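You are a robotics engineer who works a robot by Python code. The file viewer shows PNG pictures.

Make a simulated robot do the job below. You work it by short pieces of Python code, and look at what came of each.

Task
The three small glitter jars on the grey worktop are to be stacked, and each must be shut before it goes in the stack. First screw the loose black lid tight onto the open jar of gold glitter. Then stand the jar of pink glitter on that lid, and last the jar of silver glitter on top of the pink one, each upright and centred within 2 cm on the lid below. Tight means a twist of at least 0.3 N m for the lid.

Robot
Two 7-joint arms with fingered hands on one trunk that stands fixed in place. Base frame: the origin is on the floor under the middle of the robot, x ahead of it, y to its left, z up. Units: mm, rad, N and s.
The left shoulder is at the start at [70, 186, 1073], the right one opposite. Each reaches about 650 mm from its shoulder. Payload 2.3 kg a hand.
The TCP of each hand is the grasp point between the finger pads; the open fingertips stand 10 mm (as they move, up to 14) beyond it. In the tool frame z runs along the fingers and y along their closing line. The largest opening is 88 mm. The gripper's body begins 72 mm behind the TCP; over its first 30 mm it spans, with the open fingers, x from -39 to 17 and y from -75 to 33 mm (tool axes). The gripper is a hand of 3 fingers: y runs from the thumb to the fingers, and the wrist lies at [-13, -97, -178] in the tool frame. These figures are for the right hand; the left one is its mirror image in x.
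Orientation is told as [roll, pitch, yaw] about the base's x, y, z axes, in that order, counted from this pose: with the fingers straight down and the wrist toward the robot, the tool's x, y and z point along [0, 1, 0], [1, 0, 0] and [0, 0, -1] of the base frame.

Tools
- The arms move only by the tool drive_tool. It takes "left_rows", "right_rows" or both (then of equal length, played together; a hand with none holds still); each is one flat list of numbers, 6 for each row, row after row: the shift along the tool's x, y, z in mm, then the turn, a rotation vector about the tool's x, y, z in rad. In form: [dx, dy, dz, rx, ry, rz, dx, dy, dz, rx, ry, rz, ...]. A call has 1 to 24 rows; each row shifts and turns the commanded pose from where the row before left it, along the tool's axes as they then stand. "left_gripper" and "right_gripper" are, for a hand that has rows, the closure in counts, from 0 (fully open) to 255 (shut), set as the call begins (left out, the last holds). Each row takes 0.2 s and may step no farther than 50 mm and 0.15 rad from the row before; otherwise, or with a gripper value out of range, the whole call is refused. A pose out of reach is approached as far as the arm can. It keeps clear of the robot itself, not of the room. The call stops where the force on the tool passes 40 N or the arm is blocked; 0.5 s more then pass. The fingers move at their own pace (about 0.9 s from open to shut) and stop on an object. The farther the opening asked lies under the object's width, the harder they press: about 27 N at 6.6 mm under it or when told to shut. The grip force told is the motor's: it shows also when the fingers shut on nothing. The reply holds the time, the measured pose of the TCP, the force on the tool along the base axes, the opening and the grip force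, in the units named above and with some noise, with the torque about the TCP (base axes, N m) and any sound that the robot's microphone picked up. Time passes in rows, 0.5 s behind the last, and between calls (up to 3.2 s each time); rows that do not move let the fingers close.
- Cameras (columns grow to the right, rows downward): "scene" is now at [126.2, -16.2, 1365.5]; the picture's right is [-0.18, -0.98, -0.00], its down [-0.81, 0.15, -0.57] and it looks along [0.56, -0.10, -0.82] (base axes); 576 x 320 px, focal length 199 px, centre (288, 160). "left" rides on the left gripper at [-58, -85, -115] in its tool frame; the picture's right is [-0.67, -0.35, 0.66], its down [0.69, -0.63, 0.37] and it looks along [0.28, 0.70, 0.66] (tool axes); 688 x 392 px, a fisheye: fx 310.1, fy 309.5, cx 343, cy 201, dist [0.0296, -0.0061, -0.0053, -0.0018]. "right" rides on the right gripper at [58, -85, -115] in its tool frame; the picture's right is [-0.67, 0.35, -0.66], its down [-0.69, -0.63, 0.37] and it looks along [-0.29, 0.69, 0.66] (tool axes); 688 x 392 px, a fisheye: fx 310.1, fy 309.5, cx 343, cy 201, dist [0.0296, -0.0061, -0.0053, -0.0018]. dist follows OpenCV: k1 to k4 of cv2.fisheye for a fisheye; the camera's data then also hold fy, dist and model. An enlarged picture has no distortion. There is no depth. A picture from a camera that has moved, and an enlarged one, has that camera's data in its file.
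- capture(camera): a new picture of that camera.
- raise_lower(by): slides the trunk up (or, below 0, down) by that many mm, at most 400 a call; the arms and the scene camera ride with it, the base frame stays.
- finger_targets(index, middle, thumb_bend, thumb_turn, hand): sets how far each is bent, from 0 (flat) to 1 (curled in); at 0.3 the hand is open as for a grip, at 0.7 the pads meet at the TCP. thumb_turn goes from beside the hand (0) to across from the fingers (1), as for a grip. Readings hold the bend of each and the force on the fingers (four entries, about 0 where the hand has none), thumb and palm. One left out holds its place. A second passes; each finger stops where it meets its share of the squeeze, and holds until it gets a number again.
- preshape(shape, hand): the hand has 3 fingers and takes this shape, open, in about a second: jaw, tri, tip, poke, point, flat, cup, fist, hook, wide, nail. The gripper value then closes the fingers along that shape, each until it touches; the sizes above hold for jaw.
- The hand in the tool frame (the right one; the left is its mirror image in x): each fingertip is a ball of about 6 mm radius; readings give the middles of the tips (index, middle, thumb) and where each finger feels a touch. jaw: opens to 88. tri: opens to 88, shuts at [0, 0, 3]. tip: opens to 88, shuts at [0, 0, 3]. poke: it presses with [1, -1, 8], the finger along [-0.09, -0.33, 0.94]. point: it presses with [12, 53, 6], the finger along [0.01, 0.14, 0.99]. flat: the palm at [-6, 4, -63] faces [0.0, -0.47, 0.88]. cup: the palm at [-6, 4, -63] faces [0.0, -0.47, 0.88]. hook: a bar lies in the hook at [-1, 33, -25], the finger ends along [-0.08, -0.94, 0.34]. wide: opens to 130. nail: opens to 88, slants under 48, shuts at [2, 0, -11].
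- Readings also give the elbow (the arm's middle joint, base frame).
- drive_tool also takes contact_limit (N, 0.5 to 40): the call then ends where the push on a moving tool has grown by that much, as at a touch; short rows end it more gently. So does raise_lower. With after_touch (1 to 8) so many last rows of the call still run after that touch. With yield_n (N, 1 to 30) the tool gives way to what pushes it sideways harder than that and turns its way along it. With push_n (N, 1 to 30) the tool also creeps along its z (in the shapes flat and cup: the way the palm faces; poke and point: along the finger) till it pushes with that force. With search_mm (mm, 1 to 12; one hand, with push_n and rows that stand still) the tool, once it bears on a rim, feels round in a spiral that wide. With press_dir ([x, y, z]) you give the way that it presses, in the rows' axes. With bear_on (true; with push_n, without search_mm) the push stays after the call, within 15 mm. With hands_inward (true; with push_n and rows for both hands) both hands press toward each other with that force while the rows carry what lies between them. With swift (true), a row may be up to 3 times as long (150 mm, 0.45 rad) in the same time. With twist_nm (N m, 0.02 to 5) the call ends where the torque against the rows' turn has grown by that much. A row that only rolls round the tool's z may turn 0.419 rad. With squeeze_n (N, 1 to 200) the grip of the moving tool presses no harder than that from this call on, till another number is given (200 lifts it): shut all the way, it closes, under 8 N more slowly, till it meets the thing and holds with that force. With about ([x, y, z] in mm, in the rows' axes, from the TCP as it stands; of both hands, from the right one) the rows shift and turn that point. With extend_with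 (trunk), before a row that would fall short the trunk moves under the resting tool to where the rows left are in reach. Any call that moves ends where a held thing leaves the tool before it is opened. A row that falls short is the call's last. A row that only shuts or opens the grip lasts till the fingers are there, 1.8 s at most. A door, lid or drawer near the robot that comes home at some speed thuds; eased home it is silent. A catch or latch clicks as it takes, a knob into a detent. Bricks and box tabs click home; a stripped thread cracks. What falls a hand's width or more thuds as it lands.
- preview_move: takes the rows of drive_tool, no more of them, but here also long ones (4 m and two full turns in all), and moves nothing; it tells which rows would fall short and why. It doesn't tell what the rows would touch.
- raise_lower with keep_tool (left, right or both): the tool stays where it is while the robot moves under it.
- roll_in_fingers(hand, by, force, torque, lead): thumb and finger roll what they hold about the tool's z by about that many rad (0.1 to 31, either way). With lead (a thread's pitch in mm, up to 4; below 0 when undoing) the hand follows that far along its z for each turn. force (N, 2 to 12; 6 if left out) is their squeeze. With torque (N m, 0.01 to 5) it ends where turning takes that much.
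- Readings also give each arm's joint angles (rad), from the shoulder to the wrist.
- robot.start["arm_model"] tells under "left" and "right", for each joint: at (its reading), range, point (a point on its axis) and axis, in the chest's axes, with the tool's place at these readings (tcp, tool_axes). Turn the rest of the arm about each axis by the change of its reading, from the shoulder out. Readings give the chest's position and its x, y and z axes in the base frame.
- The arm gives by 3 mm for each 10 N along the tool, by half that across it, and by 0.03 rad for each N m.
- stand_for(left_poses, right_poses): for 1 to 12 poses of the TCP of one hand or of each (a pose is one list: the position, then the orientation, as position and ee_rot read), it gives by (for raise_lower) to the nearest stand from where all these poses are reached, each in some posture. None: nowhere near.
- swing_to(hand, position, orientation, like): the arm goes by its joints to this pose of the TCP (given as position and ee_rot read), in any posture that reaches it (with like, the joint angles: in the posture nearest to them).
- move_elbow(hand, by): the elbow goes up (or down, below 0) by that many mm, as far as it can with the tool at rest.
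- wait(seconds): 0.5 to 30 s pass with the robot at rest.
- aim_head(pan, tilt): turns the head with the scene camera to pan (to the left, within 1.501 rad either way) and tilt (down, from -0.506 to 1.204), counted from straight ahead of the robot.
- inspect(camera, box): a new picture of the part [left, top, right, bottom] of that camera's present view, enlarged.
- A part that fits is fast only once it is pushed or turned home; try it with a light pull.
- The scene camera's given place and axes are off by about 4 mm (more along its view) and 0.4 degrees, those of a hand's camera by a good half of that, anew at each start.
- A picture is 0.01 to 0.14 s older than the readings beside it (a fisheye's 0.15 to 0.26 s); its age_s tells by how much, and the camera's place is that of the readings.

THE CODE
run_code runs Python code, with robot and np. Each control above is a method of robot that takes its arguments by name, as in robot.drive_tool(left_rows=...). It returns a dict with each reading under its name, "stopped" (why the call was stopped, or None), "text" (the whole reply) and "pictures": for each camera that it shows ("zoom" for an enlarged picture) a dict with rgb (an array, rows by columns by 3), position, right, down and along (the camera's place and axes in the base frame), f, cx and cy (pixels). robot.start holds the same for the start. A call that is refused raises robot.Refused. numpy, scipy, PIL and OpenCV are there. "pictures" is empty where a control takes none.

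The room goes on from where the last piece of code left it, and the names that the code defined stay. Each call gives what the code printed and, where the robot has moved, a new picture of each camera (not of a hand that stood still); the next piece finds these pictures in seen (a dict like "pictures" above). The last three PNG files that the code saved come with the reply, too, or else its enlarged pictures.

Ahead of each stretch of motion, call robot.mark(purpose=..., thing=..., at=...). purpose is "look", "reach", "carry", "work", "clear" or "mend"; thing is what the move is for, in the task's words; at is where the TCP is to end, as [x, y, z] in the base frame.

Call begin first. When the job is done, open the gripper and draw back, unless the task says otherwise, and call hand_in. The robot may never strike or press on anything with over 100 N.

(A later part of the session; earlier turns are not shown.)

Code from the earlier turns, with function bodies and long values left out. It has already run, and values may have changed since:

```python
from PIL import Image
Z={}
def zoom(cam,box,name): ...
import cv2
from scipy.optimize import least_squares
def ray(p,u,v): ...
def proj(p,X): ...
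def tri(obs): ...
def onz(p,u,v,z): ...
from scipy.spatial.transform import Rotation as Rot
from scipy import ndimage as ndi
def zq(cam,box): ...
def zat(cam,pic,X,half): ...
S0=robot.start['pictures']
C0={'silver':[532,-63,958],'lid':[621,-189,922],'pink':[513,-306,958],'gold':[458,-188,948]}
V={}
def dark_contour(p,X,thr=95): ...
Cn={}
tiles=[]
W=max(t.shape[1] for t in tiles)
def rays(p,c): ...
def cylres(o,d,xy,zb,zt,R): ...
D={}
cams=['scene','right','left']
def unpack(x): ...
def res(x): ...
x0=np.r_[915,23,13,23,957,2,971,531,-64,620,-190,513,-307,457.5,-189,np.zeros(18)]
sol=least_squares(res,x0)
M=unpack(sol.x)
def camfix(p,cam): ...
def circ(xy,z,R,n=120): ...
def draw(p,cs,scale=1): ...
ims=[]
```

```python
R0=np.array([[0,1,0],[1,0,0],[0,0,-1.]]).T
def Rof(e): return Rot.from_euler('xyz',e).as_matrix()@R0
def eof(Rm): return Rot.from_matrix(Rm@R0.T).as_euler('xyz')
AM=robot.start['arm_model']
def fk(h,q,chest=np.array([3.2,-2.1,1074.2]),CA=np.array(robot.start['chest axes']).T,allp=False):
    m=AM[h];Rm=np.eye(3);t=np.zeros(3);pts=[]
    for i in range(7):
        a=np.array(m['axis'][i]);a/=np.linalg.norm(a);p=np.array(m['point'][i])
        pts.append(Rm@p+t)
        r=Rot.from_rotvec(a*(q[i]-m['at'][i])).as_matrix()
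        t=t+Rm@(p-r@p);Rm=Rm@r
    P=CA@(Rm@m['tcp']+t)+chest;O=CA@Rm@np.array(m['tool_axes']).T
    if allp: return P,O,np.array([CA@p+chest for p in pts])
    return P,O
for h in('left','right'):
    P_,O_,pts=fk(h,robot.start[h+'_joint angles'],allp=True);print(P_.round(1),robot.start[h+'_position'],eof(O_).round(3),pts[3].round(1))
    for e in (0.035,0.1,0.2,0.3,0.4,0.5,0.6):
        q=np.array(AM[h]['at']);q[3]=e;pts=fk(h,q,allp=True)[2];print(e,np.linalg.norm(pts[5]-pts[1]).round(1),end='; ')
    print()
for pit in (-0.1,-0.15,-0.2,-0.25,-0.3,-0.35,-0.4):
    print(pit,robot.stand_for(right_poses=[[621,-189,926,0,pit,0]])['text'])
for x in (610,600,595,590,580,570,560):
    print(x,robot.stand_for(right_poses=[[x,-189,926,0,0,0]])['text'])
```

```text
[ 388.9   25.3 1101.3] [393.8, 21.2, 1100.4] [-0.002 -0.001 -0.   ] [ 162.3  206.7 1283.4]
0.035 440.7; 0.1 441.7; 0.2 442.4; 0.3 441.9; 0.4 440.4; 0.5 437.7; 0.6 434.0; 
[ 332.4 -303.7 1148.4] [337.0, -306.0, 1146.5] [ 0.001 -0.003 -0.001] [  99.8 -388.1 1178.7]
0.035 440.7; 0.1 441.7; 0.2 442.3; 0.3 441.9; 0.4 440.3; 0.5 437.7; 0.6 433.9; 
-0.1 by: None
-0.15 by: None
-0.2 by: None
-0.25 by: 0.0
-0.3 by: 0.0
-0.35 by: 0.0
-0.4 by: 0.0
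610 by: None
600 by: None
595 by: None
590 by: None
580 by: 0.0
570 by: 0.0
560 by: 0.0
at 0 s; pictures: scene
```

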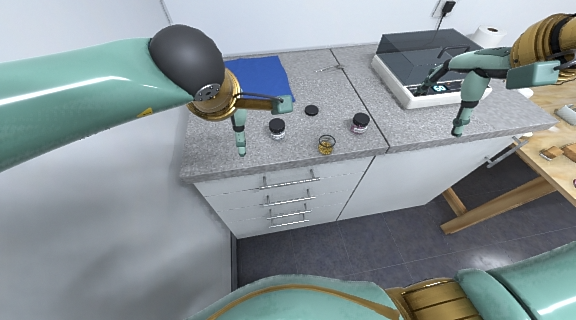

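```python
state={k:v for k,v in robot.start.items()}
def pose(h,s=None):
    s=s or state
    return np.array(s[h+'_position'],float),Rof(s[h+'_ee_rot'])
def row(p0,Ra,p1,Rb):
    return list(Ra.T@(np.array(p1)-p0))+list(Rot.from_matrix(Ra.T@Rb).as_rotvec())
def prev(h,way,start=None):
    p,Ra=start or pose(h);rows=[]
    for p1,Rb in way:
        rows+=row(p,Ra,p1,Rb);p,Ra=np.array(p1,float),Rb
    return robot.preview_move(**{h+'_rows':[float(a) for a in rows]})
for pit in (0,-0.05,-0.1,-0.15,-0.2,-0.25):
    Rb=Rof([0,pit,0])
    r=prev('right',[([560,-200,1020],Rb),([621,-189,960],Rb),([621,-189,926],Rb)])
    print(pit,r['text'])
print(r.keys())
```

```text
0 right hand would fall short: row 2, 3 (row 2: the arm is stretched; short by 24.0 mm and 0.0 rad; no clear posture reaches the last pose from here; it does with the tool turned by [0.0, -0.262, 0.0] rad about the base axes; with extend_with the robot looks for a place from which the rows are in reach)
right fingertips at the last pose, as now bent (base frame): [[669.0, -184.0, 924.0], [670.0, -198.0, 923.0], [570.0, -189.0, 925.0]]
-0.05 right hand would fall short: row 2 (row 2: the arm is stretched; short by 8.0 mm and 0.0 rad; no clear posture reaches the last pose from here; it does with the tool turned by [0.0, -0.262, 0.0] rad about the base axes; with extend_with the robot looks for a place from which the rows are in reach)
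right fingertips at the last pose, as now bent (base frame): [[669.0, -184.0, 927.0], [670.0, -198.0, 926.0], [570.0, -189.0, 923.0]]
-0.1 every row is in reach
right fingertips at the last pose, as now bent (base frame): [[669.0, -184.0, 929.0], [670.0, -198.0, 928.0], [570.0, -189.0, 920.0]]
-0.15 every row is in reach
right fingertips at the last pose, as now bent (base frame): [[668.0, -184.0, 932.0], [670.0, -198.0, 931.0], [570.0, -189.0, 918.0]]
-0.2 every row is in reach
right fingertips at the last pose, as now bent (base frame): [[668.0, -184.0, 934.0], [669.0, -198.0, 933.0], [571.0, -189.0, 915.0]]
-0.25 every row is in reach
right fingertips at the last pose, as now bent (base frame): [[668.0, -184.0, 937.0], [669.0, -198.0, 936.0], [572.0, -189.0, 913.0]]
dict_keys(['stopped', 'text', 'every row is in reach', 'right fingertips at the last pose, as now bent (base frame)', 'pictures'])
at 0 s; pictures: scene
```

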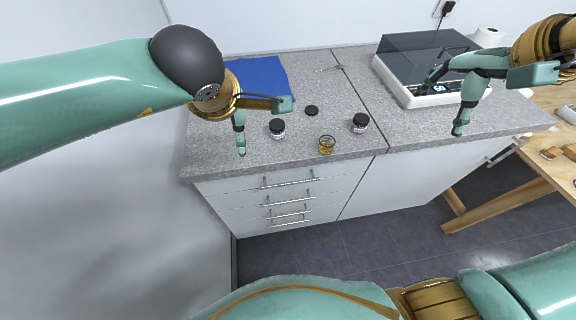

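```python
def Rside(az,tilt):
    z=np.array([np.cos(az)*np.cos(tilt),np.sin(az)*np.cos(tilt),-np.sin(tilt)])
    y=np.array([-np.sin(az),np.cos(az),0.]);return np.c_[np.cross(y,z),y,z]
G=np.array([458.3,-188.1,939.])
for az in (-0.6,-0.7,-0.8,-0.95):
  for tl in (0.15,0.3):
    Rl=Rside(az,tl);pre=G-Rl[:,2]*70+[0,0,10]
    r=prev('left',[(pre,Rl),(G,Rl)])
    print(az,tl,eof(Rl).round(2),r['text'].split('\n')[0], '|',robot.stand_for(left_poses=[list(G)+list(eof(Rl))])['text'])
for x,pit in ((600,0),(604,0),(608,0),(612,0),(612,-0.03),(616,-0.05),(621,-0.05),(621,-0.07)):
    Rb=Rof([0,pit,-0.1])
    r=prev('right',[([560,-200,1020],Rb),([x-10,-189,950],Rb),([x,-189,930],Rb)])
    print(x,pit,r['text'].split('\n')[0])
```

```text
-0.6 0.15 [-1.42  0.    0.97] left hand would fall short: row 2 (row 2: the arm would meet the robot's body; short by 61.0 mm and 0.0 rad; no clear posture reaches the last pose from here; it does with the tool turned by [-0.035, 0.017, -0.262] rad about the base axes; with extend_with the robot looks for a place from which the rows are in reach) | by: None
-0.6 0.3 [-1.27  0.    0.97] left hand would fall short: row 2 (row 2: the arm would meet the robot's body; short by 65.0 mm and 0.0 rad; no clear posture reaches the last pose from here; it does with the tool turned by [-0.07, 0.052, -0.244] rad about the base axes; with extend_with the robot looks for a place from which the rows are in reach) | by: None
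-0.7 0.15 [-1.42  0.    0.87] left hand would fall short: row 2 (row 2: the arm would meet the robot's body; short by 15.0 mm and 0.0 rad; no clear posture reaches the last pose from here; it does with the tool turned by [-0.035, 0.017, -0.262] rad about the base axes; with extend_with the robot looks for a place from which the rows are in reach) | by: None
-0.7 0.3 [-1.27  0.    0.87] left hand would fall short: row 2 (row 2: joint 2 at its end (1 is at the shoulder); short by 15.0 mm and 0.0 rad; no clear posture reaches the last pose from here; it does with the tool turned by [-0.052, 0.052, -0.244] rad about the base axes; with extend_with the robot looks for a place from which the rows are in reach) | by: None
-0.8 0.15 [-1.42  0.    0.77] every row is in reach | by: -100.0
-0.8 0.3 [-1.27  0.    0.77] every row is in reach | by: -100.0
-0.95 0.15 [-1.42  0.    0.62] every row is in reach | by: -100.0
-0.95 0.3 [-1.27  0.    0.62] every row is in reach | by: -100.0
600 0 every row is in reach
604 0 every row is in reach
608 0 every row is in reach
612 0 every row is in reach
612 -0.03 every row is in reach
616 -0.05 every row is in reach
621 -0.05 every row is in reach
621 -0.07 every row is in reach
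at 0 s; pictures: scene
```

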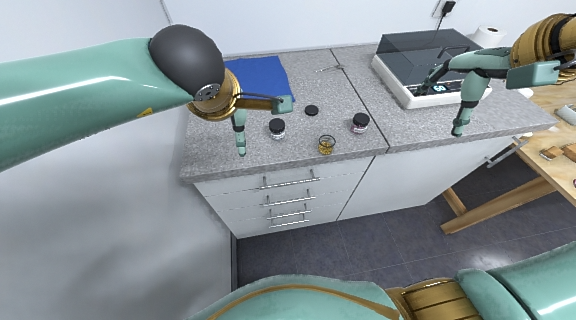

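```python
def rows_of(h,way,start=None):
    p,Ra=start or pose(h);rows=[]
    for p1,Rb in way:
        rows+=row(p,Ra,p1,Rb);p,Ra=np.array(p1,float),Rb
    return [float(a) for a in rows]
Rl=Rside(-0.9,0.28);pre=G-Rl[:,2]*70+[0,0,10]
J=[458.3,-188.1,969]
for y0 in (1.0,1.3,1.6):
    wr=[([560,-200,1020],Rof([0,0,0])),([600,-189,930],Rof([0,0,0])),([560,-189,1000],Rof([0,0,0.2])),([458,-188,1000],Rof([0,0,y0])),(J,Rof([0,0,y0]))]
    ys=np.arange(y0-0.3,-2.1,-0.3)
    wr+=[(J,Rof([0,0,y])) for y in ys]
    wl=[(pre,Rl)]+[(G,Rl)]*(len(wr)-1)
    r=robot.preview_move(left_rows=rows_of('left',wl),right_rows=rows_of('right',wr))
    print(y0,{i+6:round(y,1) for i,y in enumerate(ys)});print(r['text'])
```

```text
1.0 {6: np.float64(0.7), 7: np.float64(0.4), 8: np.float64(0.1), 9: np.float64(-0.2), 10: np.float64(-0.5), 11: np.float64(-0.8), 12: np.float64(-1.1), 13: np.float64(-1.4), 14: np.float64(-1.7), 15: np.float64(-2.0)}
every row is in reach
left fingertips at the last pose, as now bent (base frame): [[496.0, -158.0, 943.0], [495.0, -155.0, 929.0], [417.0, -217.0, 938.0]]
right fingertips at the last pose, as now bent (base frame): [[441.0, -235.0, 967.0], [428.0, -230.0, 966.0], [478.0, -143.0, 968.0]]
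1.3 {6: np.float64(1.0), 7: np.float64(0.7), 8: np.float64(0.4), 9: np.float64(0.1), 10: np.float64(-0.2), 11: np.float64(-0.5), 12: np.float64(-0.8), 13: np.float64(-1.1), 14: np.float64(-1.4), 15: np.float64(-1.7), 16: np.float64(-2.0)}
every row is in reach
left fingertips at the last pose, as now bent (base frame): [[496.0, -158.0, 943.0], [495.0, -155.0, 929.0], [417.0, -217.0, 938.0]]
right fingertips at the last pose, as now bent (base frame): [[441.0, -235.0, 967.0], [428.0, -230.0, 966.0], [478.0, -143.0, 968.0]]
1.6 {6: np.float64(1.3), 7: np.float64(1.0), 8: np.float64(0.7), 9: np.float64(0.4), 10: np.float64(0.1), 11: np.float64(-0.2), 12: np.float64(-0.5), 13: np.float64(-0.8), 14: np.float64(-1.1), 15: np.float64(-1.4), 16: np.float64(-1.7), 17: np.float64(-2.0)}
every row is in reach
left fingertips at the last pose, as now bent (base frame): [[496.0, -158.0, 943.0], [495.0, -155.0, 929.0], [417.0, -217.0, 938.0]]
right fingertips at the last pose, as now bent (base frame): [[441.0, -235.0, 967.0], [428.0, -230.0, 966.0], [478.0, -143.0, 968.0]]
at 0 s; pictures: scene
```

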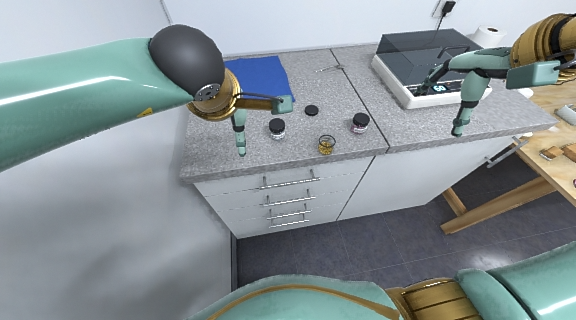

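```python
sc=S0['scene']
print('floor line',[onz(sc,*q,0).round(0) for q in [(237,240),(237,265),(237,288)]])
print('top corner',onz(sc,180,175,919).round(0),onz(sc,190,110,919).round(0))
l=S0['left']
print('floor line L',[onz(l,*q,0).round(0) for q in [(482,342),(520,390)]], 'top',[onz(l,*q,919).round(0) for q in [(262,132),(328,350)]])
Image.fromarray(sc['rgb']).resize((1440,800),Image.LANCZOS).save('sc.png')
```

```text
floor line [array([495., 258.,   0.]), array([348., 263.,   0.]), array([228., 267.,   0.])]
top corner [436. 214. 919.] [690. 213. 919.]
floor line L [array([498., 270.,   0.]), array([258., 246.,   0.])] top [array([1001.,  193.,  919.]), array([448., 209., 919.])]
at 0 s; pictures: sc.png
```

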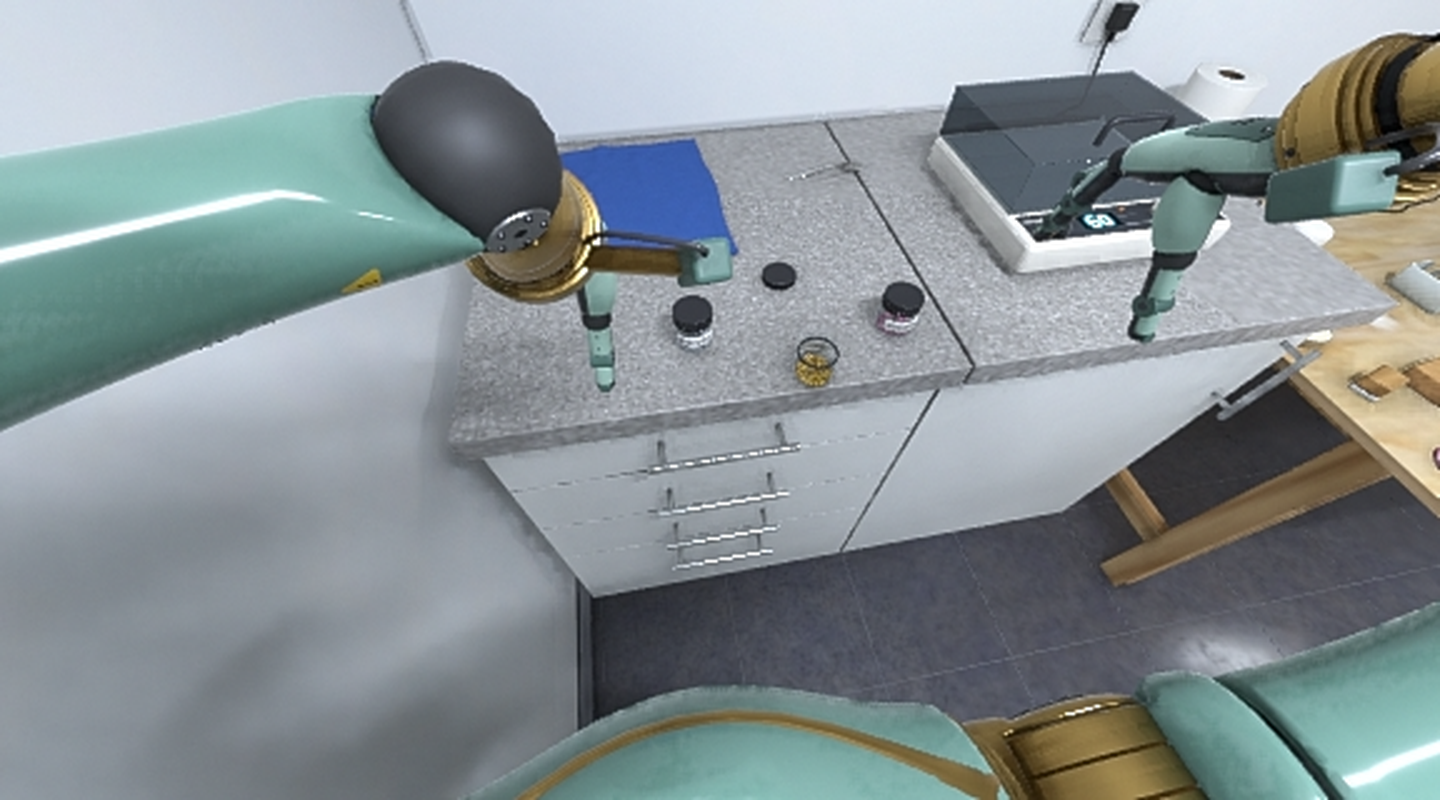

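```python
from scipy.interpolate import CubicSpline, PchipInterpolator
from scipy.spatial.transform import Slerp
LOG=[]
def upd(r,show=('left','right')):
    global state
    for k,v in r.items():
        if k not in('pictures','text'): state[k]=v
    LOG.append({k:v for k,v in r.items() if k!='pictures'})
    print('t',r.get('t'),'stopped:',r.get('stopped'),'chest z',state['chest position'][2])
    known=set(robot.start.keys())
    for k in r:
        if k not in known: print('  ',k,':',r[k])
    for h in show:
        print(' ',h,*[f"{k}={state.get(h+'_'+k)}" for k in('position','ee_rot','ft_force','torque','finger_gap','grip_force','finger forces','fingertips','elbow','joint angles')])
    return r
def path(h,way,n,start=None,ease=True,hold=0):
    """smooth path through waypoints [(p,R)], n rows"""
    p0,Ra=start or pose(h)
    Ps=np.array([p0]+[np.array(w[0],float) for w in way]);Rs=[Ra]+[w[1] for w in way]
    seg=[max(np.linalg.norm(Ps[i+1]-Ps[i]),300*Rot.from_matrix(Rs[i].T@Rs[i+1]).magnitude(),1e-3) for i in range(len(way))]
    s=np.r_[0,np.cumsum(seg)]/sum(seg)
    f=PchipInterpolator(s,Ps) if len(way)>1 else (lambda u:Ps[0]+(Ps[1]-Ps[0])*u)
    sl=Slerp(s,Rot.from_matrix(np.array(Rs)))
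    w=np.ones(n)
    if ease and n>=4:
        k=np.arange(n)+0.5;m=min(n/3,3.0);w=np.minimum(1,np.minimum(k/m+0.15,(n-k)/m+0.05))
    u=np.clip(np.cumsum(w)/w.sum(),0,1)
    out=[(np.array(f(a)),sl(a).as_matrix()) for a in u]
    return out+[out[-1]]*hold
def chk(rows):
    a=np.array(rows).reshape(-1,6);return len(a),np.linalg.norm(a[:,:3],axis=1).max().round(1),np.linalg.norm(a[:,3:],axis=1).max().round(3)
def wrist(h,p,Rm): return p+Rm@np.array([13 if h=='left' else -13,-97,-178])
def elbow_ymax(p,Rm):
    sh=np.array([70,186,1073.]);w=wrist('left',p,Rm);d=np.linalg.norm(w-sh);u=(w-sh)/d
    a=(230**2-212**2+d*d)/(2*d);return sh[1]+a*u[1]+np.sqrt(230**2-a*a)*np.sqrt(1-u[1]**2)
Rl=Rside(-0.9,0.28);preL=G-Rl[:,2]*62+[0,0,6]
Rr=Rof([0,-0.05,-0.1])
wl=path('left',[(preL,Rl)],16)
wr=path('right',[([500,-225,1075],Rof([0,-0.03,-0.06])),([597,-189,972],Rr)],16)
print(preL,chk(rows_of('left',wl)),chk(rows_of('right',wr)))
for p,Rm in wl[::2]+[wl[-1]]: print(p.round(0),wrist('left',p,Rm).round(0),round(elbow_ymax(p,Rm)))
print(robot.preview_move(left_rows=rows_of('left',wl),right_rows=rows_of('right',wr))['text'])
```

```text
[ 421.26109829 -141.42512364  962.13405021] (16, np.float64(15.8), np.float64(0.105)) (16, np.float64(25.9), np.float64(0.009))
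[ 394.   17. 1097.] [ 296.   34. 1274.] 232
[ 398.   -2. 1081.] [ 288.   33. 1248.] 238
[ 402.  -26. 1060.] [ 278.   28. 1212.] 239
[ 406.  -50. 1040.] [ 268.   19. 1172.] 231
[ 410.  -74. 1020.] [ 258.    5. 1129.] 215
[414. -98. 999.] [ 249.  -14. 1083.] 191
[ 418. -122.  979.] [ 241.  -40. 1037.] 165
[ 421. -139.  964.] [ 237.  -61. 1004.] 146
[ 421. -141.  962.] [237. -65. 999.] 143
every row is in reach
left fingertips at the last pose, as now bent (base frame): [[459.0, -111.0, 966.0], [458.0, -108.0, 953.0], [380.0, -171.0, 962.0]]
right fingertips at the last pose, as now bent (base frame): [[645.0, -189.0, 973.0], [645.0, -203.0, 972.0], [546.0, -184.0, 968.0]]
at 0 s; pictures: scene
```

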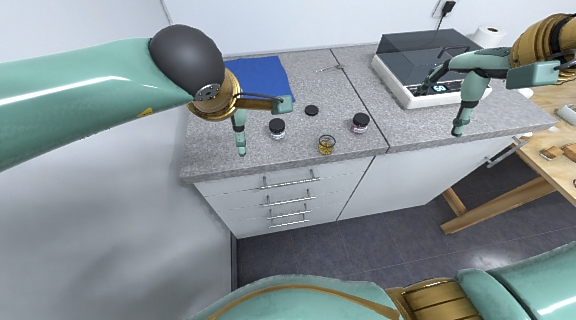

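```python
pL0,RL0=pose('left')
mid=Slerp([0,1],Rot.from_matrix([RL0,Rl]))(0.22).as_matrix()
wl=path('left',[([398,-62,1072],mid),(preL,Rl)],16)
print([round(elbow_ymax(p,Rm)) for p,Rm in wl],chk(rows_of('left',wl)))
pv=robot.preview_move(left_rows=rows_of('left',wl),right_rows=rows_of('right',wr))['text'];print(pv)
assert pv.startswith('every')
robot.mark(purpose='reach',thing='loose black lid (right hand), jar of gold glitter (left hand)',at=[597,-189,972])
r=upd(robot.drive_tool(left_rows=rows_of('left',wl),right_rows=rows_of('right',wr),right_gripper=35,left_gripper=0))
```

```text
[226, 215, 201, 193, 191, 188, 184, 178, 172, 165, 159, 153, 148, 145, 143, 143] (16, np.float64(31.2), np.float64(0.105))
every row is in reach
left fingertips at the last pose, as now bent (base frame): [[459.0, -111.0, 966.0], [458.0, -108.0, 952.0], [380.0, -171.0, 961.0]]
right fingertips at the last pose, as now bent (base frame): [[645.0, -189.0, 973.0], [645.0, -203.0, 972.0], [546.0, -184.0, 968.0]]
t 4.4 stopped: None chest z 1071.7
   left joints allow a turn about the tool's z of : [0.175, -5.061]
   right joints allow a turn about the tool's z of : [0.524, -0.524]
  left position=[420.6, -139.5, 960.3] ee_rot=[-1.289, 0.0, 0.668] ft_force=[-0.5, 0.1, -0.5] torque=[0.02, -0.02, 0.04] finger_gap=87.5 grip_force=0.0 finger forces=[0.0, 0.0, 0.0, 0.0, 0.1, 0.1] fingertips=[[-5.2, 49.4, 1.3], [9.8, 49.9, 2.8], [-0.3, -49.2, 0.9]] elbow=[271.6, 93.7, 1135.3] joint angles=[1.936, -0.312, 1.004, 1.847, 0.492, 1.545, 0.569]
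  right position=[594.8, -189.4, 973.1] ee_rot=[-0.004, -0.053, -0.101] ft_force=[-0.1, 0.5, 0.3] torque=[0.0, 0.01, 0.0] finger_gap=74.9 grip_force=0.1 finger forces=[0.0, 0.1, 0.0, 0.0, 0.0, 0.1] fingertips=[[4.8, 44.5, 3.1], [-9.7, 44.2, 2.7], [0.0, -45.4, 1.7]] elbow=[277.9, -249.0, 1143.2] joint angles=[1.958, 0.367, 1.044, 0.862, -1.447, -0.932, 0.628]
at 4 s; pictures: scene, right, left
```

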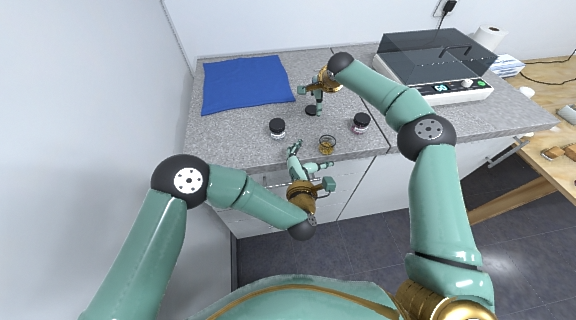

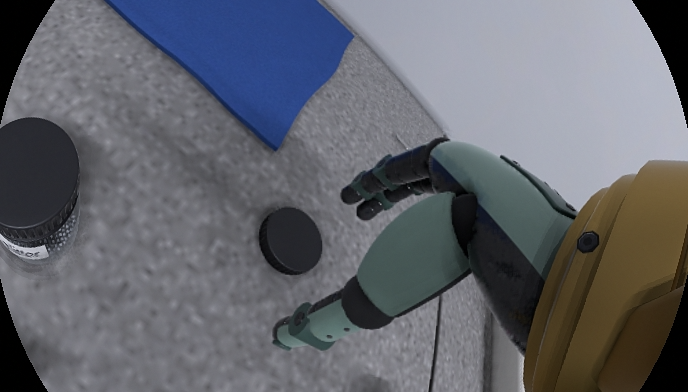

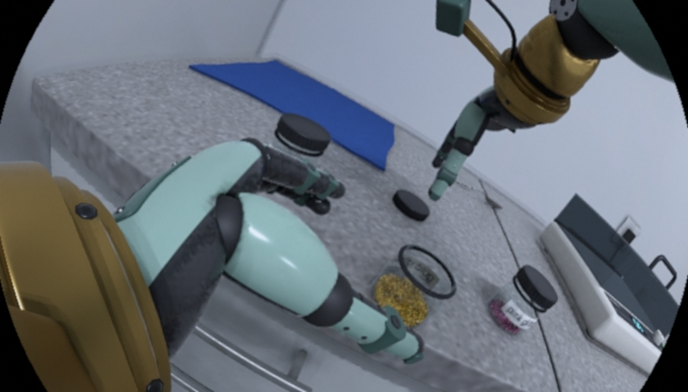

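```python
S1=dict(seen)
OBS=[]  # (name,cam,pic,contour)
for (n,cam),c in Cn.items():
    if n=='gold':
        h=cv2.convexHull(c.astype(np.float32))
        c=np.array([q for q in c if cv2.pointPolygonTest(h,tuple(map(float,q)),True)<1.5])
    OBS.append((n,cam,V[n,cam],c))
new=[]
for n,cam,half in [('lid','right',55),('lid','left',35),('gold','left',55),('pink','left',45),('silver','left',40)]:
    X=np.r_[M['xy'][n],{'lid':924,'gold':950}.get(n,960)]
    p=zat(cam,S1[cam],X,half);new.append((n,cam,p))
ims=[];tmp=[]
for n,cam,p in new:
    X=np.r_[M['xy'][n],{'lid':924,'gold':956}.get(n,965)]
    g=p['rgb'].max(2);print(n,cam,np.percentile(g,[5,50,90]))
    c=dark_contour(p,X,thr=70 if cam=='right' else 85);tmp.append((n,cam,p,c))
    im=p['rgb'].copy()
    for q in c.astype(int): cv2.circle(im,tuple(int(a) for a in q),1,(255,0,0),-1)
    ims.append(cv2.resize(im,(460,460),interpolation=cv2.INTER_AREA))
ims.append(ims[0]*0)
Image.fromarray(np.vstack([np.hstack(ims[:3]),np.hstack(ims[3:])])).save('cont.png')
```

```text
lid right [ 45. 141. 161.]
lid left [ 46. 162. 191.]
gold left [ 72. 171. 201.]
pink left [ 53. 170. 199.]
silver left [ 45. 159. 181.]
at 4 s; pictures: cont.png
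```

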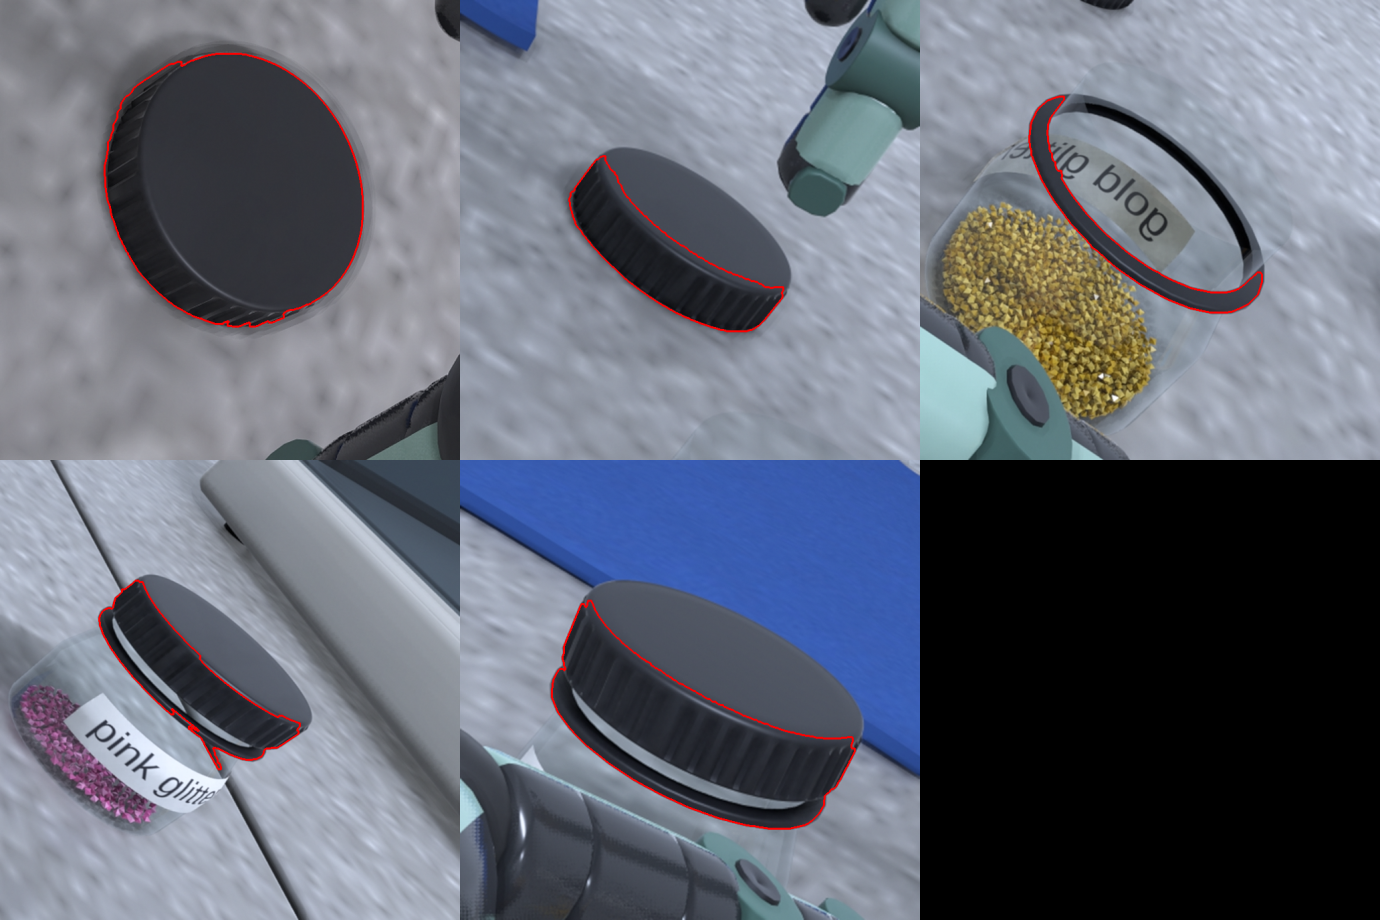

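```python
def hullpts(c,tol=2):
    h=cv2.convexHull(c.astype(np.float32))
    return np.array([q for q in c if cv2.pointPolygonTest(h,tuple(map(float,q)),True)<tol])
tmp=[];ims=[]
for n,cam,p in new:
    X=np.r_[M['xy'][n],{'lid':924,'gold':956}.get(n,965)]
    c=dark_contour(p,X,thr=82 if cam=='right' else (132 if n=='gold' else 122))
    if n in('gold',): c=hullpts(c)
    tmp.append((n,cam,p,c))
    im=p['rgb'].copy()
    for q in c.astype(int): cv2.circle(im,tuple(int(a) for a in q),1,(255,0,0),-1)
    ims.append(cv2.resize(im,(460,460),interpolation=cv2.INTER_AREA))
OBS=OBS[:12]+tmp
def CM(p): return np.c_[p['right'],p['down'],p['along']]
def fixcam(p,e):
    A=CM(p);A2=A@Rot.from_rotvec(e[3:]*np.pi/180).as_matrix();q=dict(p)
    q['position']=np.array(p['position'])+A@e[:3];q['right'],q['down'],q['along']=A2.T
    return q
def prep(OBS,N=100):
    out=[]
    for n,cam,p,c in OBS:
        c=c[np.linspace(0,len(c)-1,N).astype(int)];o,d=rays(p,c);A=CM(p)
        out.append((n,cam,o,A,d@A))
    return out
def res2(x,DD):
    m=unpack(x);out=[]
    for k,(n,cam,o,A,dc) in enumerate(DD):
        e=m['cam'][cam];o=o+A@e[:3];d=Rot.from_rotvec(e[3:]*np.pi/180).apply(dc)@A.T
        xy=m['xy'][n]
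        ring=cylres(o,d,xy,m['zr']-m['tr'],m['zr'],m['Rr'])
        if n=='lid': r=cylres(o,d,xy,m['z0'],m['z0']+m['H'],m['R'])
        elif n=='gold': r=ring
        else: r=np.minimum(ring,cylres(o,d,xy,m['zt']-m['H'],m['zt'],m['R']))
        r=r/0.5
        out.append(np.sign(r)*np.sqrt(np.log1p(r*r))*0.4)
    for c in cams:
        s=1 if c=='scene' else 0.55
        out.append(m['cam'][c][:3]/(3*s));out.append(m['cam'][c][3:]/(0.3*s))
    return np.concatenate(out)
DD=prep(OBS);x0=sol.x.copy();x0[15:]=0
sol2=least_squares(res2,x0,args=(DD,));M=unpack(sol2.x);print(sol2.cost)
for k,v in M.items(): print(k, {a:b.round(2) for a,b in v.items()} if isinstance(v,dict) else round(v,2))
print(np.sqrt(np.diag(np.linalg.inv(sol2.jac.T@sol2.jac)))[:15].round(1))
def model_cs(n,xy=None):
    xy=M['xy'][n] if xy is None else xy
    if n=='lid': return [(circ(xy,M['z0'],M['R']),(0,255,0)),(circ(xy,M['z0']+M['H'],M['R']),(255,255,0))]
    return [(circ(xy,M['z0'],M['R']),(0,255,0)),(circ(xy,M['zt'],M['R']),(255,0,0)),(circ(xy,M['zt']-M['H'],M['R']),(255,255,0)),(circ(xy,M['zr'],M['Rr']),(0,255,255))]
ims2=[cv2.resize(draw(fixcam(p,M['cam'][cam]),model_cs(n)),(460,460),interpolation=cv2.INTER_AREA) for n,cam,p in new]
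Image.fromarray(np.vstack([np.hstack(ims[:3]),np.hstack(ims2[:3]),np.hstack([ims2[3],ims2[4],ims[3]])])).save('cont.png')
```

```text
136.56507644428967
z0 910.96
R 23.17
H 10.58
Rr 23.11
zr 950.13
tr 1.26
zt 964.16
xy {'silver': array([540.  , -60.82]), 'lid': array([ 630.23, -190.56]), 'pink': array([ 519.83, -310.27]), 'gold': array([ 463.3 , -189.66])}
cam {'scene': array([ 1.4 , -1.62, -2.19,  0.54,  0.17, -0.09]), 'right': array([ 0.04,  1.99,  0.75,  0.07, -0.03, -0.15]), 'left': array([-0.97,  0.7 ,  1.16, -0.03, -0.16,  0.09])}
[0.7 0.1 0.2 0.1 0.6 0.2 0.6 1.  0.4 1.  0.4 1.  0.5 0.9 0.4]
at 4 s; pictures: cont.png
```

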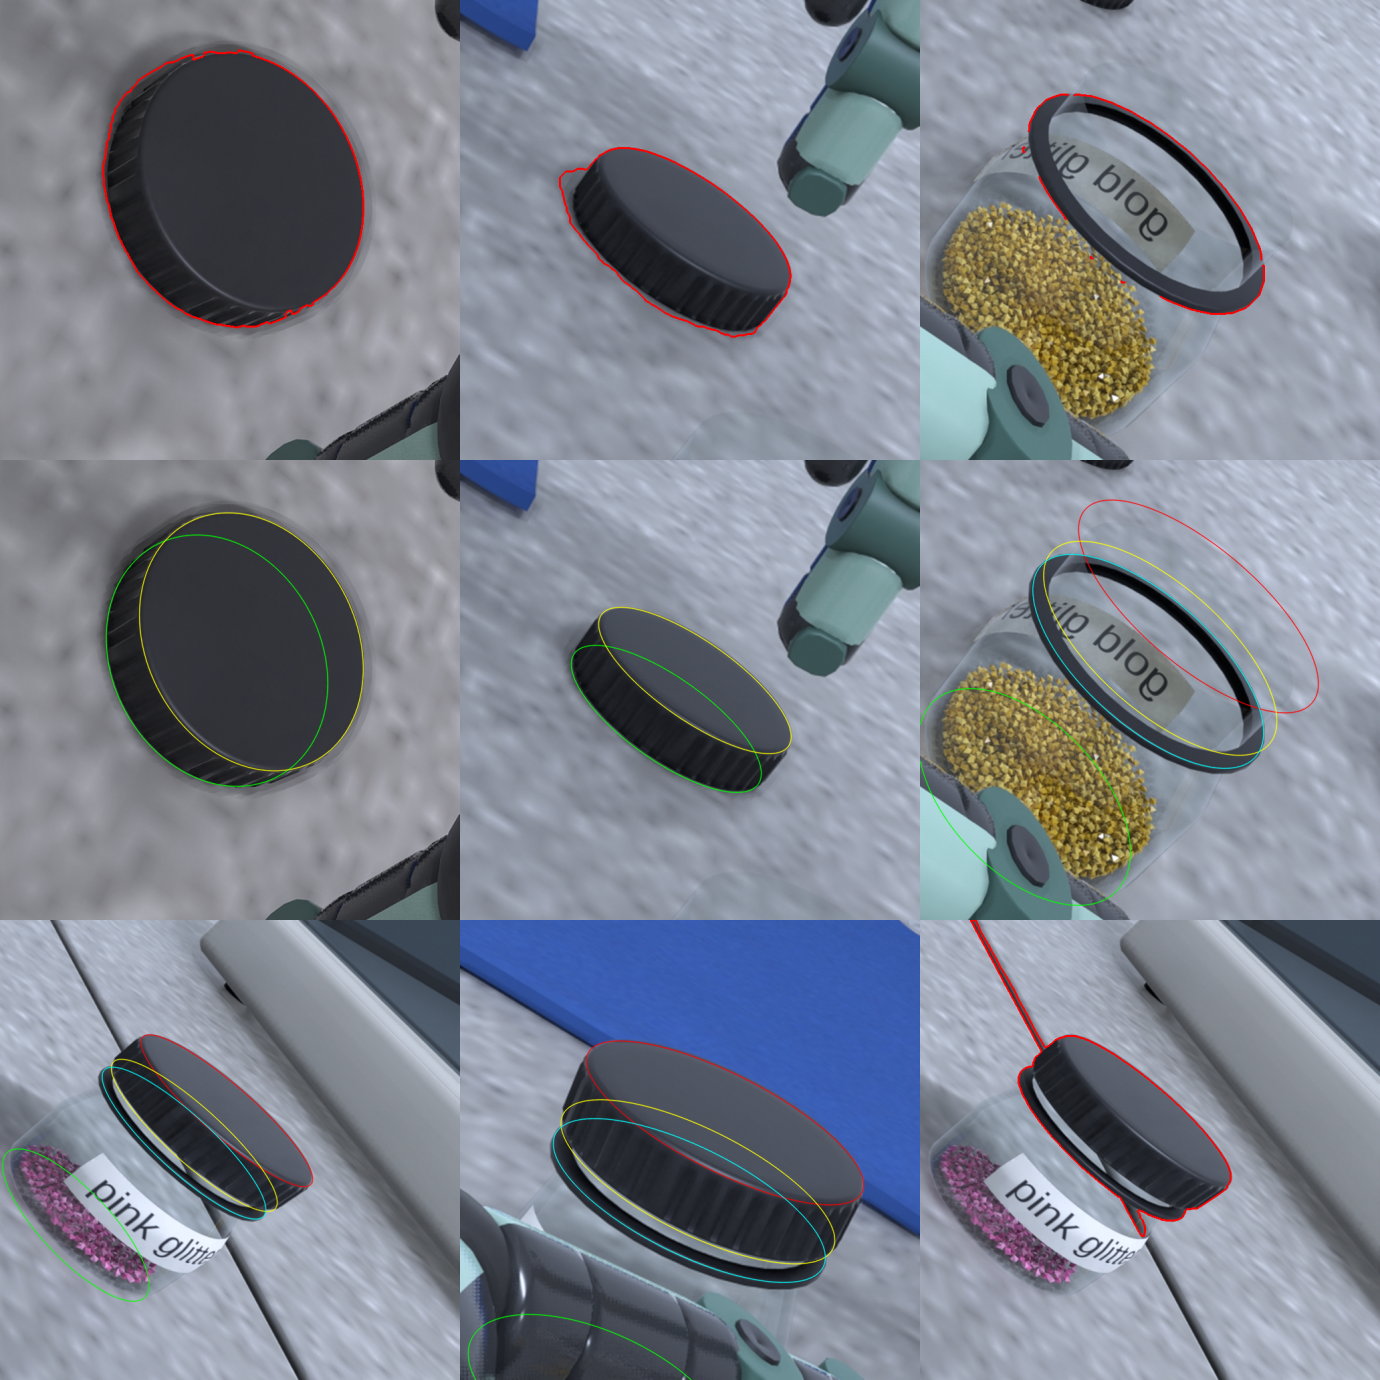

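```python
Rr=Rof([0,-0.055,-0.1])
lid=np.r_[M['xy']['lid'],0]
yh=np.array([np.cos(-0.1),np.sin(-0.1),0]);xh=np.array([-yh[1],yh[0],0])
tgt=lid-13.5*yh+1.5*xh;tgt[2]=931
wr=path('right',[(tgt+[-5,0,16],Rr),(tgt,Rr)],5)
print(tgt,robot.preview_move(right_rows=rows_of('right',wr+[(tgt-[0,0,12],Rr)]))['text'])
robot.mark(purpose='reach',thing='loose black lid',at=[float(a) for a in tgt])
r=upd(robot.drive_tool(right_rows=rows_of('right',wr),right_gripper=8),['right'])
```

```text
[ 616.94523721 -187.71719798  931.        ] every row is in reach
right fingertips at the last pose, as now bent (base frame): [[662.0, -187.0, 917.0], [661.0, -201.0, 917.0], [573.0, -183.0, 913.0]]
t 5.9 stopped: None chest z 1071.7
   right joints allow a turn about the tool's z of : [0.175, -0.175]
  right position=[620.5, -188.0, 929.8] ee_rot=[-0.001, -0.049, -0.101] ft_force=[-0.3, 0.5, 0.1] torque=[-0.02, 0.01, 0.01] finger_gap=78.9 grip_force=0.1 finger forces=[0.1, 0.0, 0.0, 0.0, 0.0, 0.0] fingertips=[[5.3, 48.1, 2.0], [-8.7, 49.3, 3.0], [-0.1, -48.8, 0.7]] elbow=[294.9, -209.1, 1102.7] joint angles=[1.751, 0.199, 1.089, 0.463, -1.36, -0.88, 0.412]
at 6 s; pictures: scene, right
```

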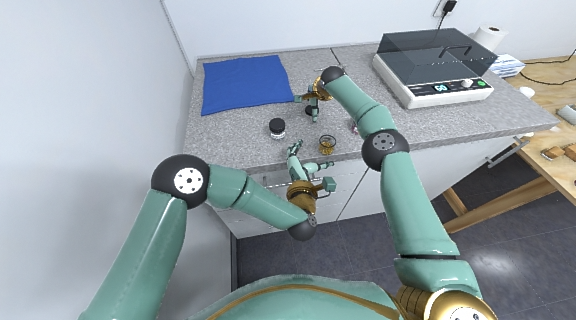

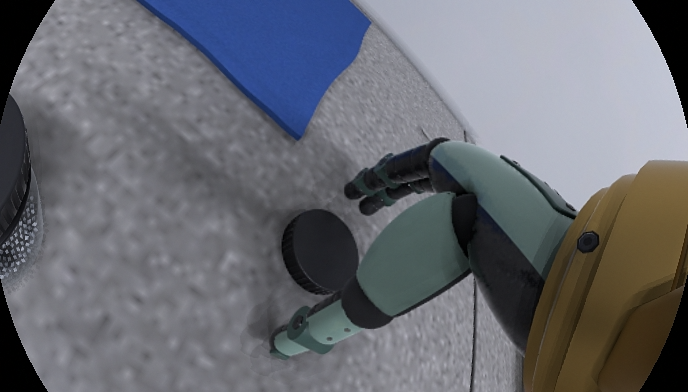

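```python
# commanded poses, integrated from the start
def integ(p,Rm,rows):
    for a in np.array(rows).reshape(-1,6):
        p=p+Rm@a[:3];Rm=Rm@Rot.from_rotvec(a[3:]).as_matrix()
    return p,Rm
CMD={'left':(preL.copy(),Rl.copy())}
CMD['right']=integ(np.array([597,-189,972.]),Rof([0,-0.05,-0.1]),rows_of('right',wr,start=pose('right',LOG[0])))
print(CMD['right'][0],eof(CMD['right'][1]))
def tips(h):
    p,Rm=pose(h);return np.array(state[h+'_fingertips'])@Rm.T+p
def ballcs(p,X,r=6):
    d=X-np.array(p['position']);d/=np.linalg.norm(d);a=np.cross(d,[0,0,1.]);a/=np.linalg.norm(a);b=np.cross(d,a)
    t=np.linspace(0,2*np.pi,40)[:,None];return X+r*(np.cos(t)*a+np.sin(t)*b)
S2=dict(seen)
a=zat('right',S2['right'],np.array([630,-190,920.]),100);b=zat('left',S1['left'],np.array([620,-190,925.]),45)
ims=[]
for cam,p in (('right',a),('left',b)):
    q=fixcam(p,M['cam'][cam]);ims.append(draw(q,model_cs('lid')+[(ballcs(q,t),(255,0,255)) for t in tips('right')]))
Image.fromarray(np.hstack(ims)).save('v.png');print(tips('right').round(1))
```

```text
[ 619.03422991 -187.11045368  929.85055539] [ 0.00400341 -0.05200398 -0.09900818]
[[ 668.9 -187.6  930.2]
 [ 668.8 -201.6  929.2]
 [ 572.  -183.2  926.7]]
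at 8 s; pictures: v.png
```

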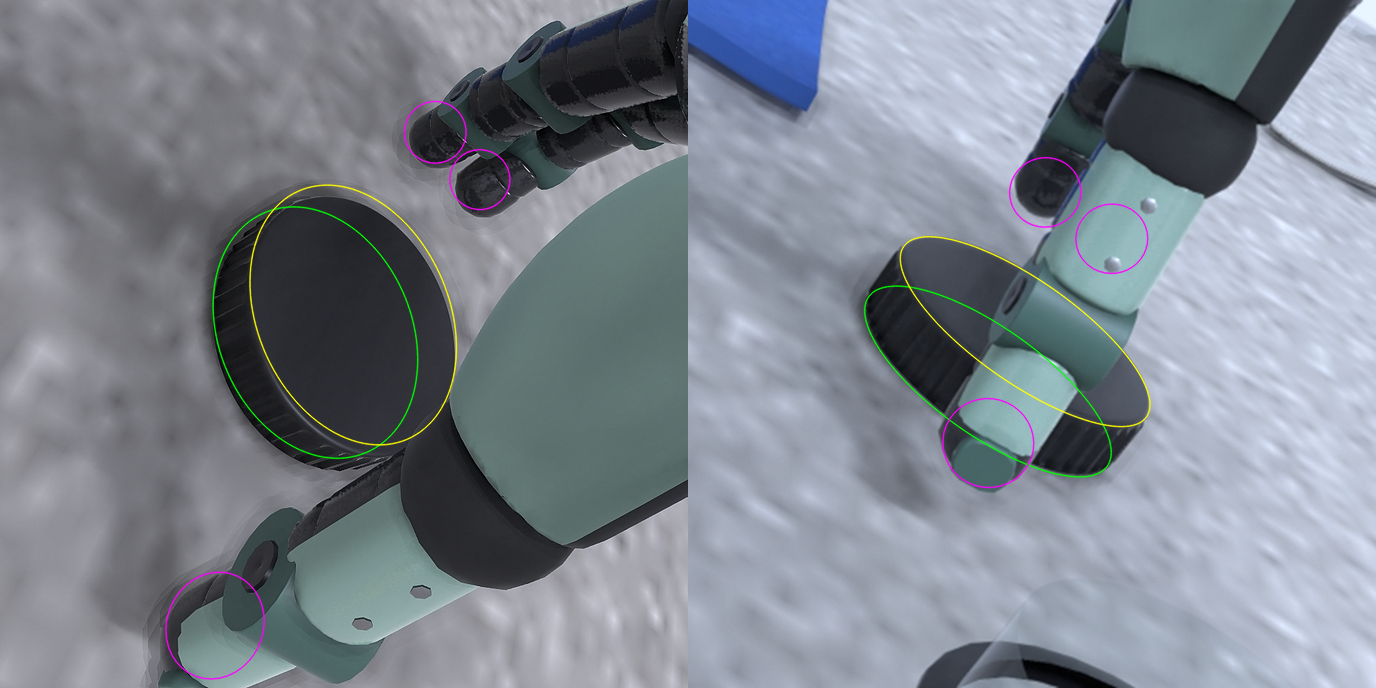

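```python
def go(show=None,**kw):
    """kw: left=[(p,R)..], right=[...]; other drive_tool args"""
    a={}
    hs=[h for h in('left','right') if h in kw]
    for h in hs:
        w=kw.pop(h);a[h+'_rows']=rows_of(h,w,start=CMD[h]);a['_'+h]=w[-1]
    ends={h:a.pop('_'+h) for h in hs}
    r=robot.drive_tool(**a,**kw);upd(r,show or hs)
    for h in hs:
        CMD[h]=pose(h) if (r['stopped'] or 'push_n' in kw) else (np.array(ends[h][0],float),ends[h][1])
    return r
p,Rm=CMD['right']
w=[(p+[-0.25*i,0,-d],Rm) for i,d in enumerate(np.cumsum([3.5,3,1.5,1,1,1,1,1,1,1]))]
r=go(right=w,contact_limit=2.0)
print(tips('right').round(1));print(r['text'])
```

```text
t 12.3 stopped: stopped in row 8 (right hand): the force on the tool changed by as much as was asked; the commanded pose now lies on the row's line, as far along as the tool got chest z 1071.7
   right_touch : [None, None, [0.7, -48.7, 7.3]]
   right joints allow a turn about the tool's z of : [0.349, -0.175]
   stopped in row 8 (right hand) : the force on the tool changed by as much as was asked; the commanded pose now lies on the row's line, as far along as the tool got
  right position=[617.1, -187.6, 918.7] ee_rot=[-0.003, -0.048, -0.102] ft_force=[0.6, 0.5, 2.8] torque=[0.0, 0.1, 0.01] finger_gap=78.9 grip_force=0.1 finger forces=[0.1, 0.1, 0.0, 0.0, 2.0, 0.0] fingertips=[[5.3, 48.1, 2.0], [-8.7, 49.3, 3.0], [-0.1, -48.8, 0.7]] elbow=[295.2, -221.3, 1100.7] joint angles=[1.754, 0.236, 1.056, 0.553, -1.381, -0.841, 0.478]
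[[ 665.5 -187.2  919. ]
 [ 665.3 -201.3  918.1]
 [ 568.6 -182.7  915.7]]
t: 12.3
left_position: [420.6, -139.4, 960.2]
left_ee_rot: [-1.289, 0.0, 0.668]
left_ft_force: [-0.3, 0.7, -0.3]
left_torque: [-0.06, 0.01, 0.0]
left_finger_gap: 87.5
left_grip_force: 0.1
left_shape: jaw
left_bend: [0.3, 0.3, 0.3, 0.97]
left_finger forces: [0.1, 0.0, 0.0, 0.0, 0.0, 0.0]
left_fingertips: [[-5.2, 49.4, 1.3], [9.8, 49.9, 2.8], [-0.3, -49.2, 0.9]]
left_joint angles: [1.936, -0.314, 1.004, 1.843, 0.492, 1.543, 0.569]
left_elbow: [271.6, 93.7, 1135.3]
right_position: [617.1, -187.6, 918.7]
right_ee_rot: [-0.003, -0.048, -0.102]
right_ft_force: [0.6, 0.5, 2.8]
right_torque: [0.0, 0.1, 0.01]
right_finger_gap: 78.9
right_grip_force: 0.1
right_shape: jaw
right_bend: [0.33, 0.31, 0.35, 0.97]
right_finger forces: [0.1, 0.1, 0.0, 0.0, 2.0, 0.0]
right_fingertips: [[5.3, 48.1, 2.0], [-8.7, 49.3, 3.0], [-0.1, -48.8, 0.7]]
right_touch: [-, -, [0.7, -48.7, 7.3]]
right_joint angles: [1.754, 0.236, 1.056, 0.553, -1.381, -0.841, 0.478]
right_elbow: [295.2, -221.3, 1100.7]
right joints allow a turn about the tool's z of: [0.349, -0.175]
trunk travel left (down, up): [-630.0, 210.0]
chest position: [5.8, -0.9, 1071.7]
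chest axes: [[1.0, 0.0, -0.0055], [0.0, 1.0, 0.0017], [0.0055, -0.0017, 1.0]]
head pan, tilt: [-0.178, 0.958]
stopped in row 8 (right hand): the force on the tool changed by as much as was asked; the commanded pose now lies on the row's line, as far along as the tool got
at 12 s; pictures: scene, right
```

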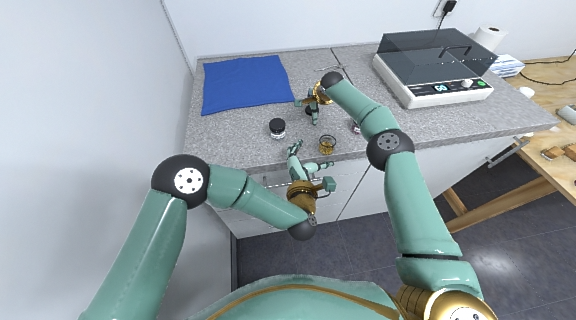

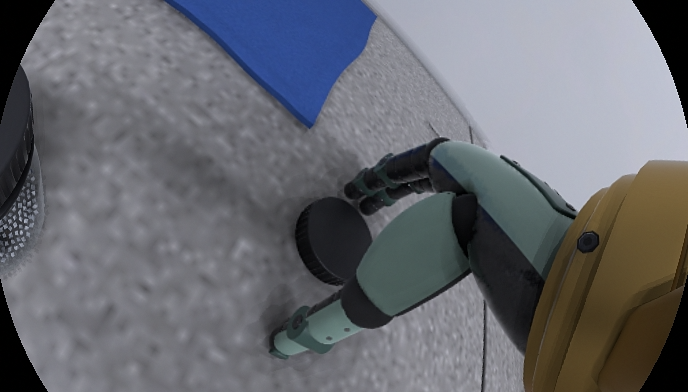

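```python
T=909.2
CMD['right']=(np.array([617.2,-187.5,917.9]),Rof([-0.002,-0.052,-0.101]))
Rv=Rof([0,0,-0.1])
e1=np.array([617.2,-187.5,0])-14*yh;e1[2]=919.5
w=[(np.array([613.5,-187.1,919.2]),Rof([-0.001,-0.03,-0.1])),(np.array([608,-186.6,919.4]),Rof([0,-0.008,-0.1])),(e1,Rv)]
robot.mark(purpose='reach',thing='loose black lid',at=[float(a) for a in e1])
r=go(right=w)
print(tips('right').round(1))
assert not r['stopped'] and np.linalg.norm(r['right_ft_force'])<6
r=go(right=[(e1+[0,0,1.4],Rv),(e1+[0,0,2.1],Rv)]+[(e1+[0,0,2.1],Rv)]*3,right_gripper=255,squeeze_n=20)
print(tips('right').round(1))
```

```text
t 13.7 stopped: None chest z 1071.7
   right joints allow a turn about the tool's z of : [0.349, -0.349]
  right position=[604.0, -185.8, 919.3] ee_rot=[0.002, -0.006, -0.103] ft_force=[-0.7, 0.6, -0.6] torque=[-0.01, 0.01, -0.02] finger_gap=82.1 grip_force=0.0 finger forces=[0.0, 0.0, 0.0, 0.0, 0.1, 0.0] fingertips=[[5.3, 48.1, 2.0], [-8.7, 49.3, 3.0], [0.6, -49.5, 1.6]] elbow=[292.1, -231.3, 1112.5] joint angles=[1.805, 0.288, 1.03, 0.689, -1.388, -0.871, 0.548]
[[ 652.4 -185.5  917.6]
 [ 652.2 -199.5  916.6]
 [ 554.8 -180.1  917.4]]
t 15.9 stopped: None chest z 1071.7
   left_mean force : [-0.34, -0.02, 0.1]
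   right_mean force : [0.09, -0.07, -0.09]
   right_touch : [[3.7, 16.4, 2.0], [-9.6, 19.7, 2.8], [-2.4, -24.5, 3.1]]
   right joints allow a turn about the tool's z of : [0.349, -0.349]
  right position=[604.5, -186.9, 921.7] ee_rot=[0.004, -0.004, -0.103] ft_force=[-0.6, -0.6, 0.2] torque=[-0.01, 0.02, 0.03] finger_gap=37.1 grip_force=17.6 finger forces=[6.9, 4.0, 0.1, 0.0, 10.4, 0.0] fingertips=[[4.7, 18.8, 2.4], [-7.8, 23.6, 3.0], [0.1, -29.1, 1.4]] elbow=[292.8, -232.0, 1112.5] joint angles=[1.808, 0.286, 1.033, 0.682, -1.381, -0.878, 0.539]
[[ 623.7 -184.1  919.4]
 [ 627.2 -197.1  918.8]
 [ 575.6 -183.8  920.2]]
at 16 s; pictures: scene, right
```

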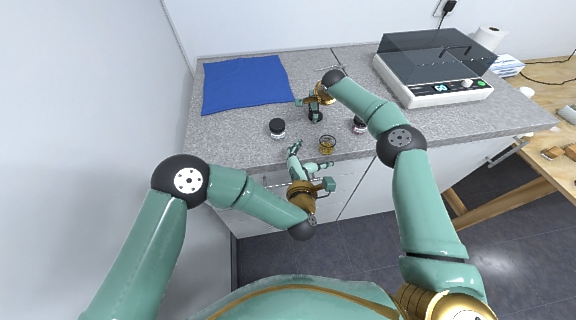

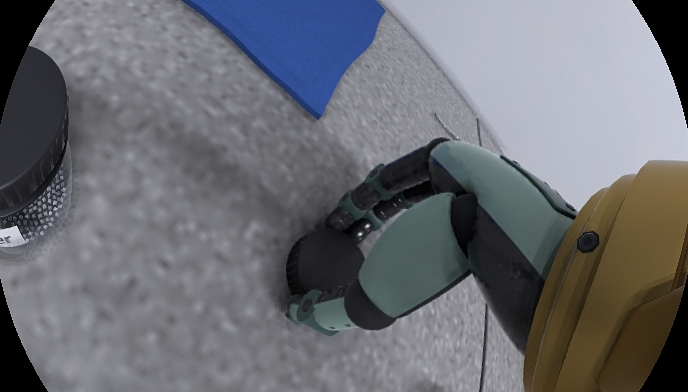

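```python
S3=dict(seen)
a=zat('right',S3['right'],np.array([602,-188,918.]),70);b=zat('left',S1['left'],np.array([602,-188,920.]),32)
ims=[];ims0=[]
for cam,p in (('right',a),('left',b)):
    q=fixcam(p,M['cam'][cam]);ims.append(draw(q,[(circ([602,-190],T,M['R']),(0,255,0)),(circ([602,-190],T+M['H'],M['R']),(255,255,0))]+[(ballcs(q,t),(255,0,255)) for t in tips('right')]))
    ims0.append(np.clip(255*(p['rgb']/255.)**0.6,0,255).astype(np.uint8))
Image.fromarray(np.vstack([np.hstack(ims0),np.hstack(ims)])).save('v.png');print(a['position'],b['position'],state['right_bend'])
```

```text
[ 523.9 -119.8 1038.5] [ 296.2 -118.8 1049.2] [0.59, 0.54, 0.52, 1.0]
at 16 s; pictures: v.png
```

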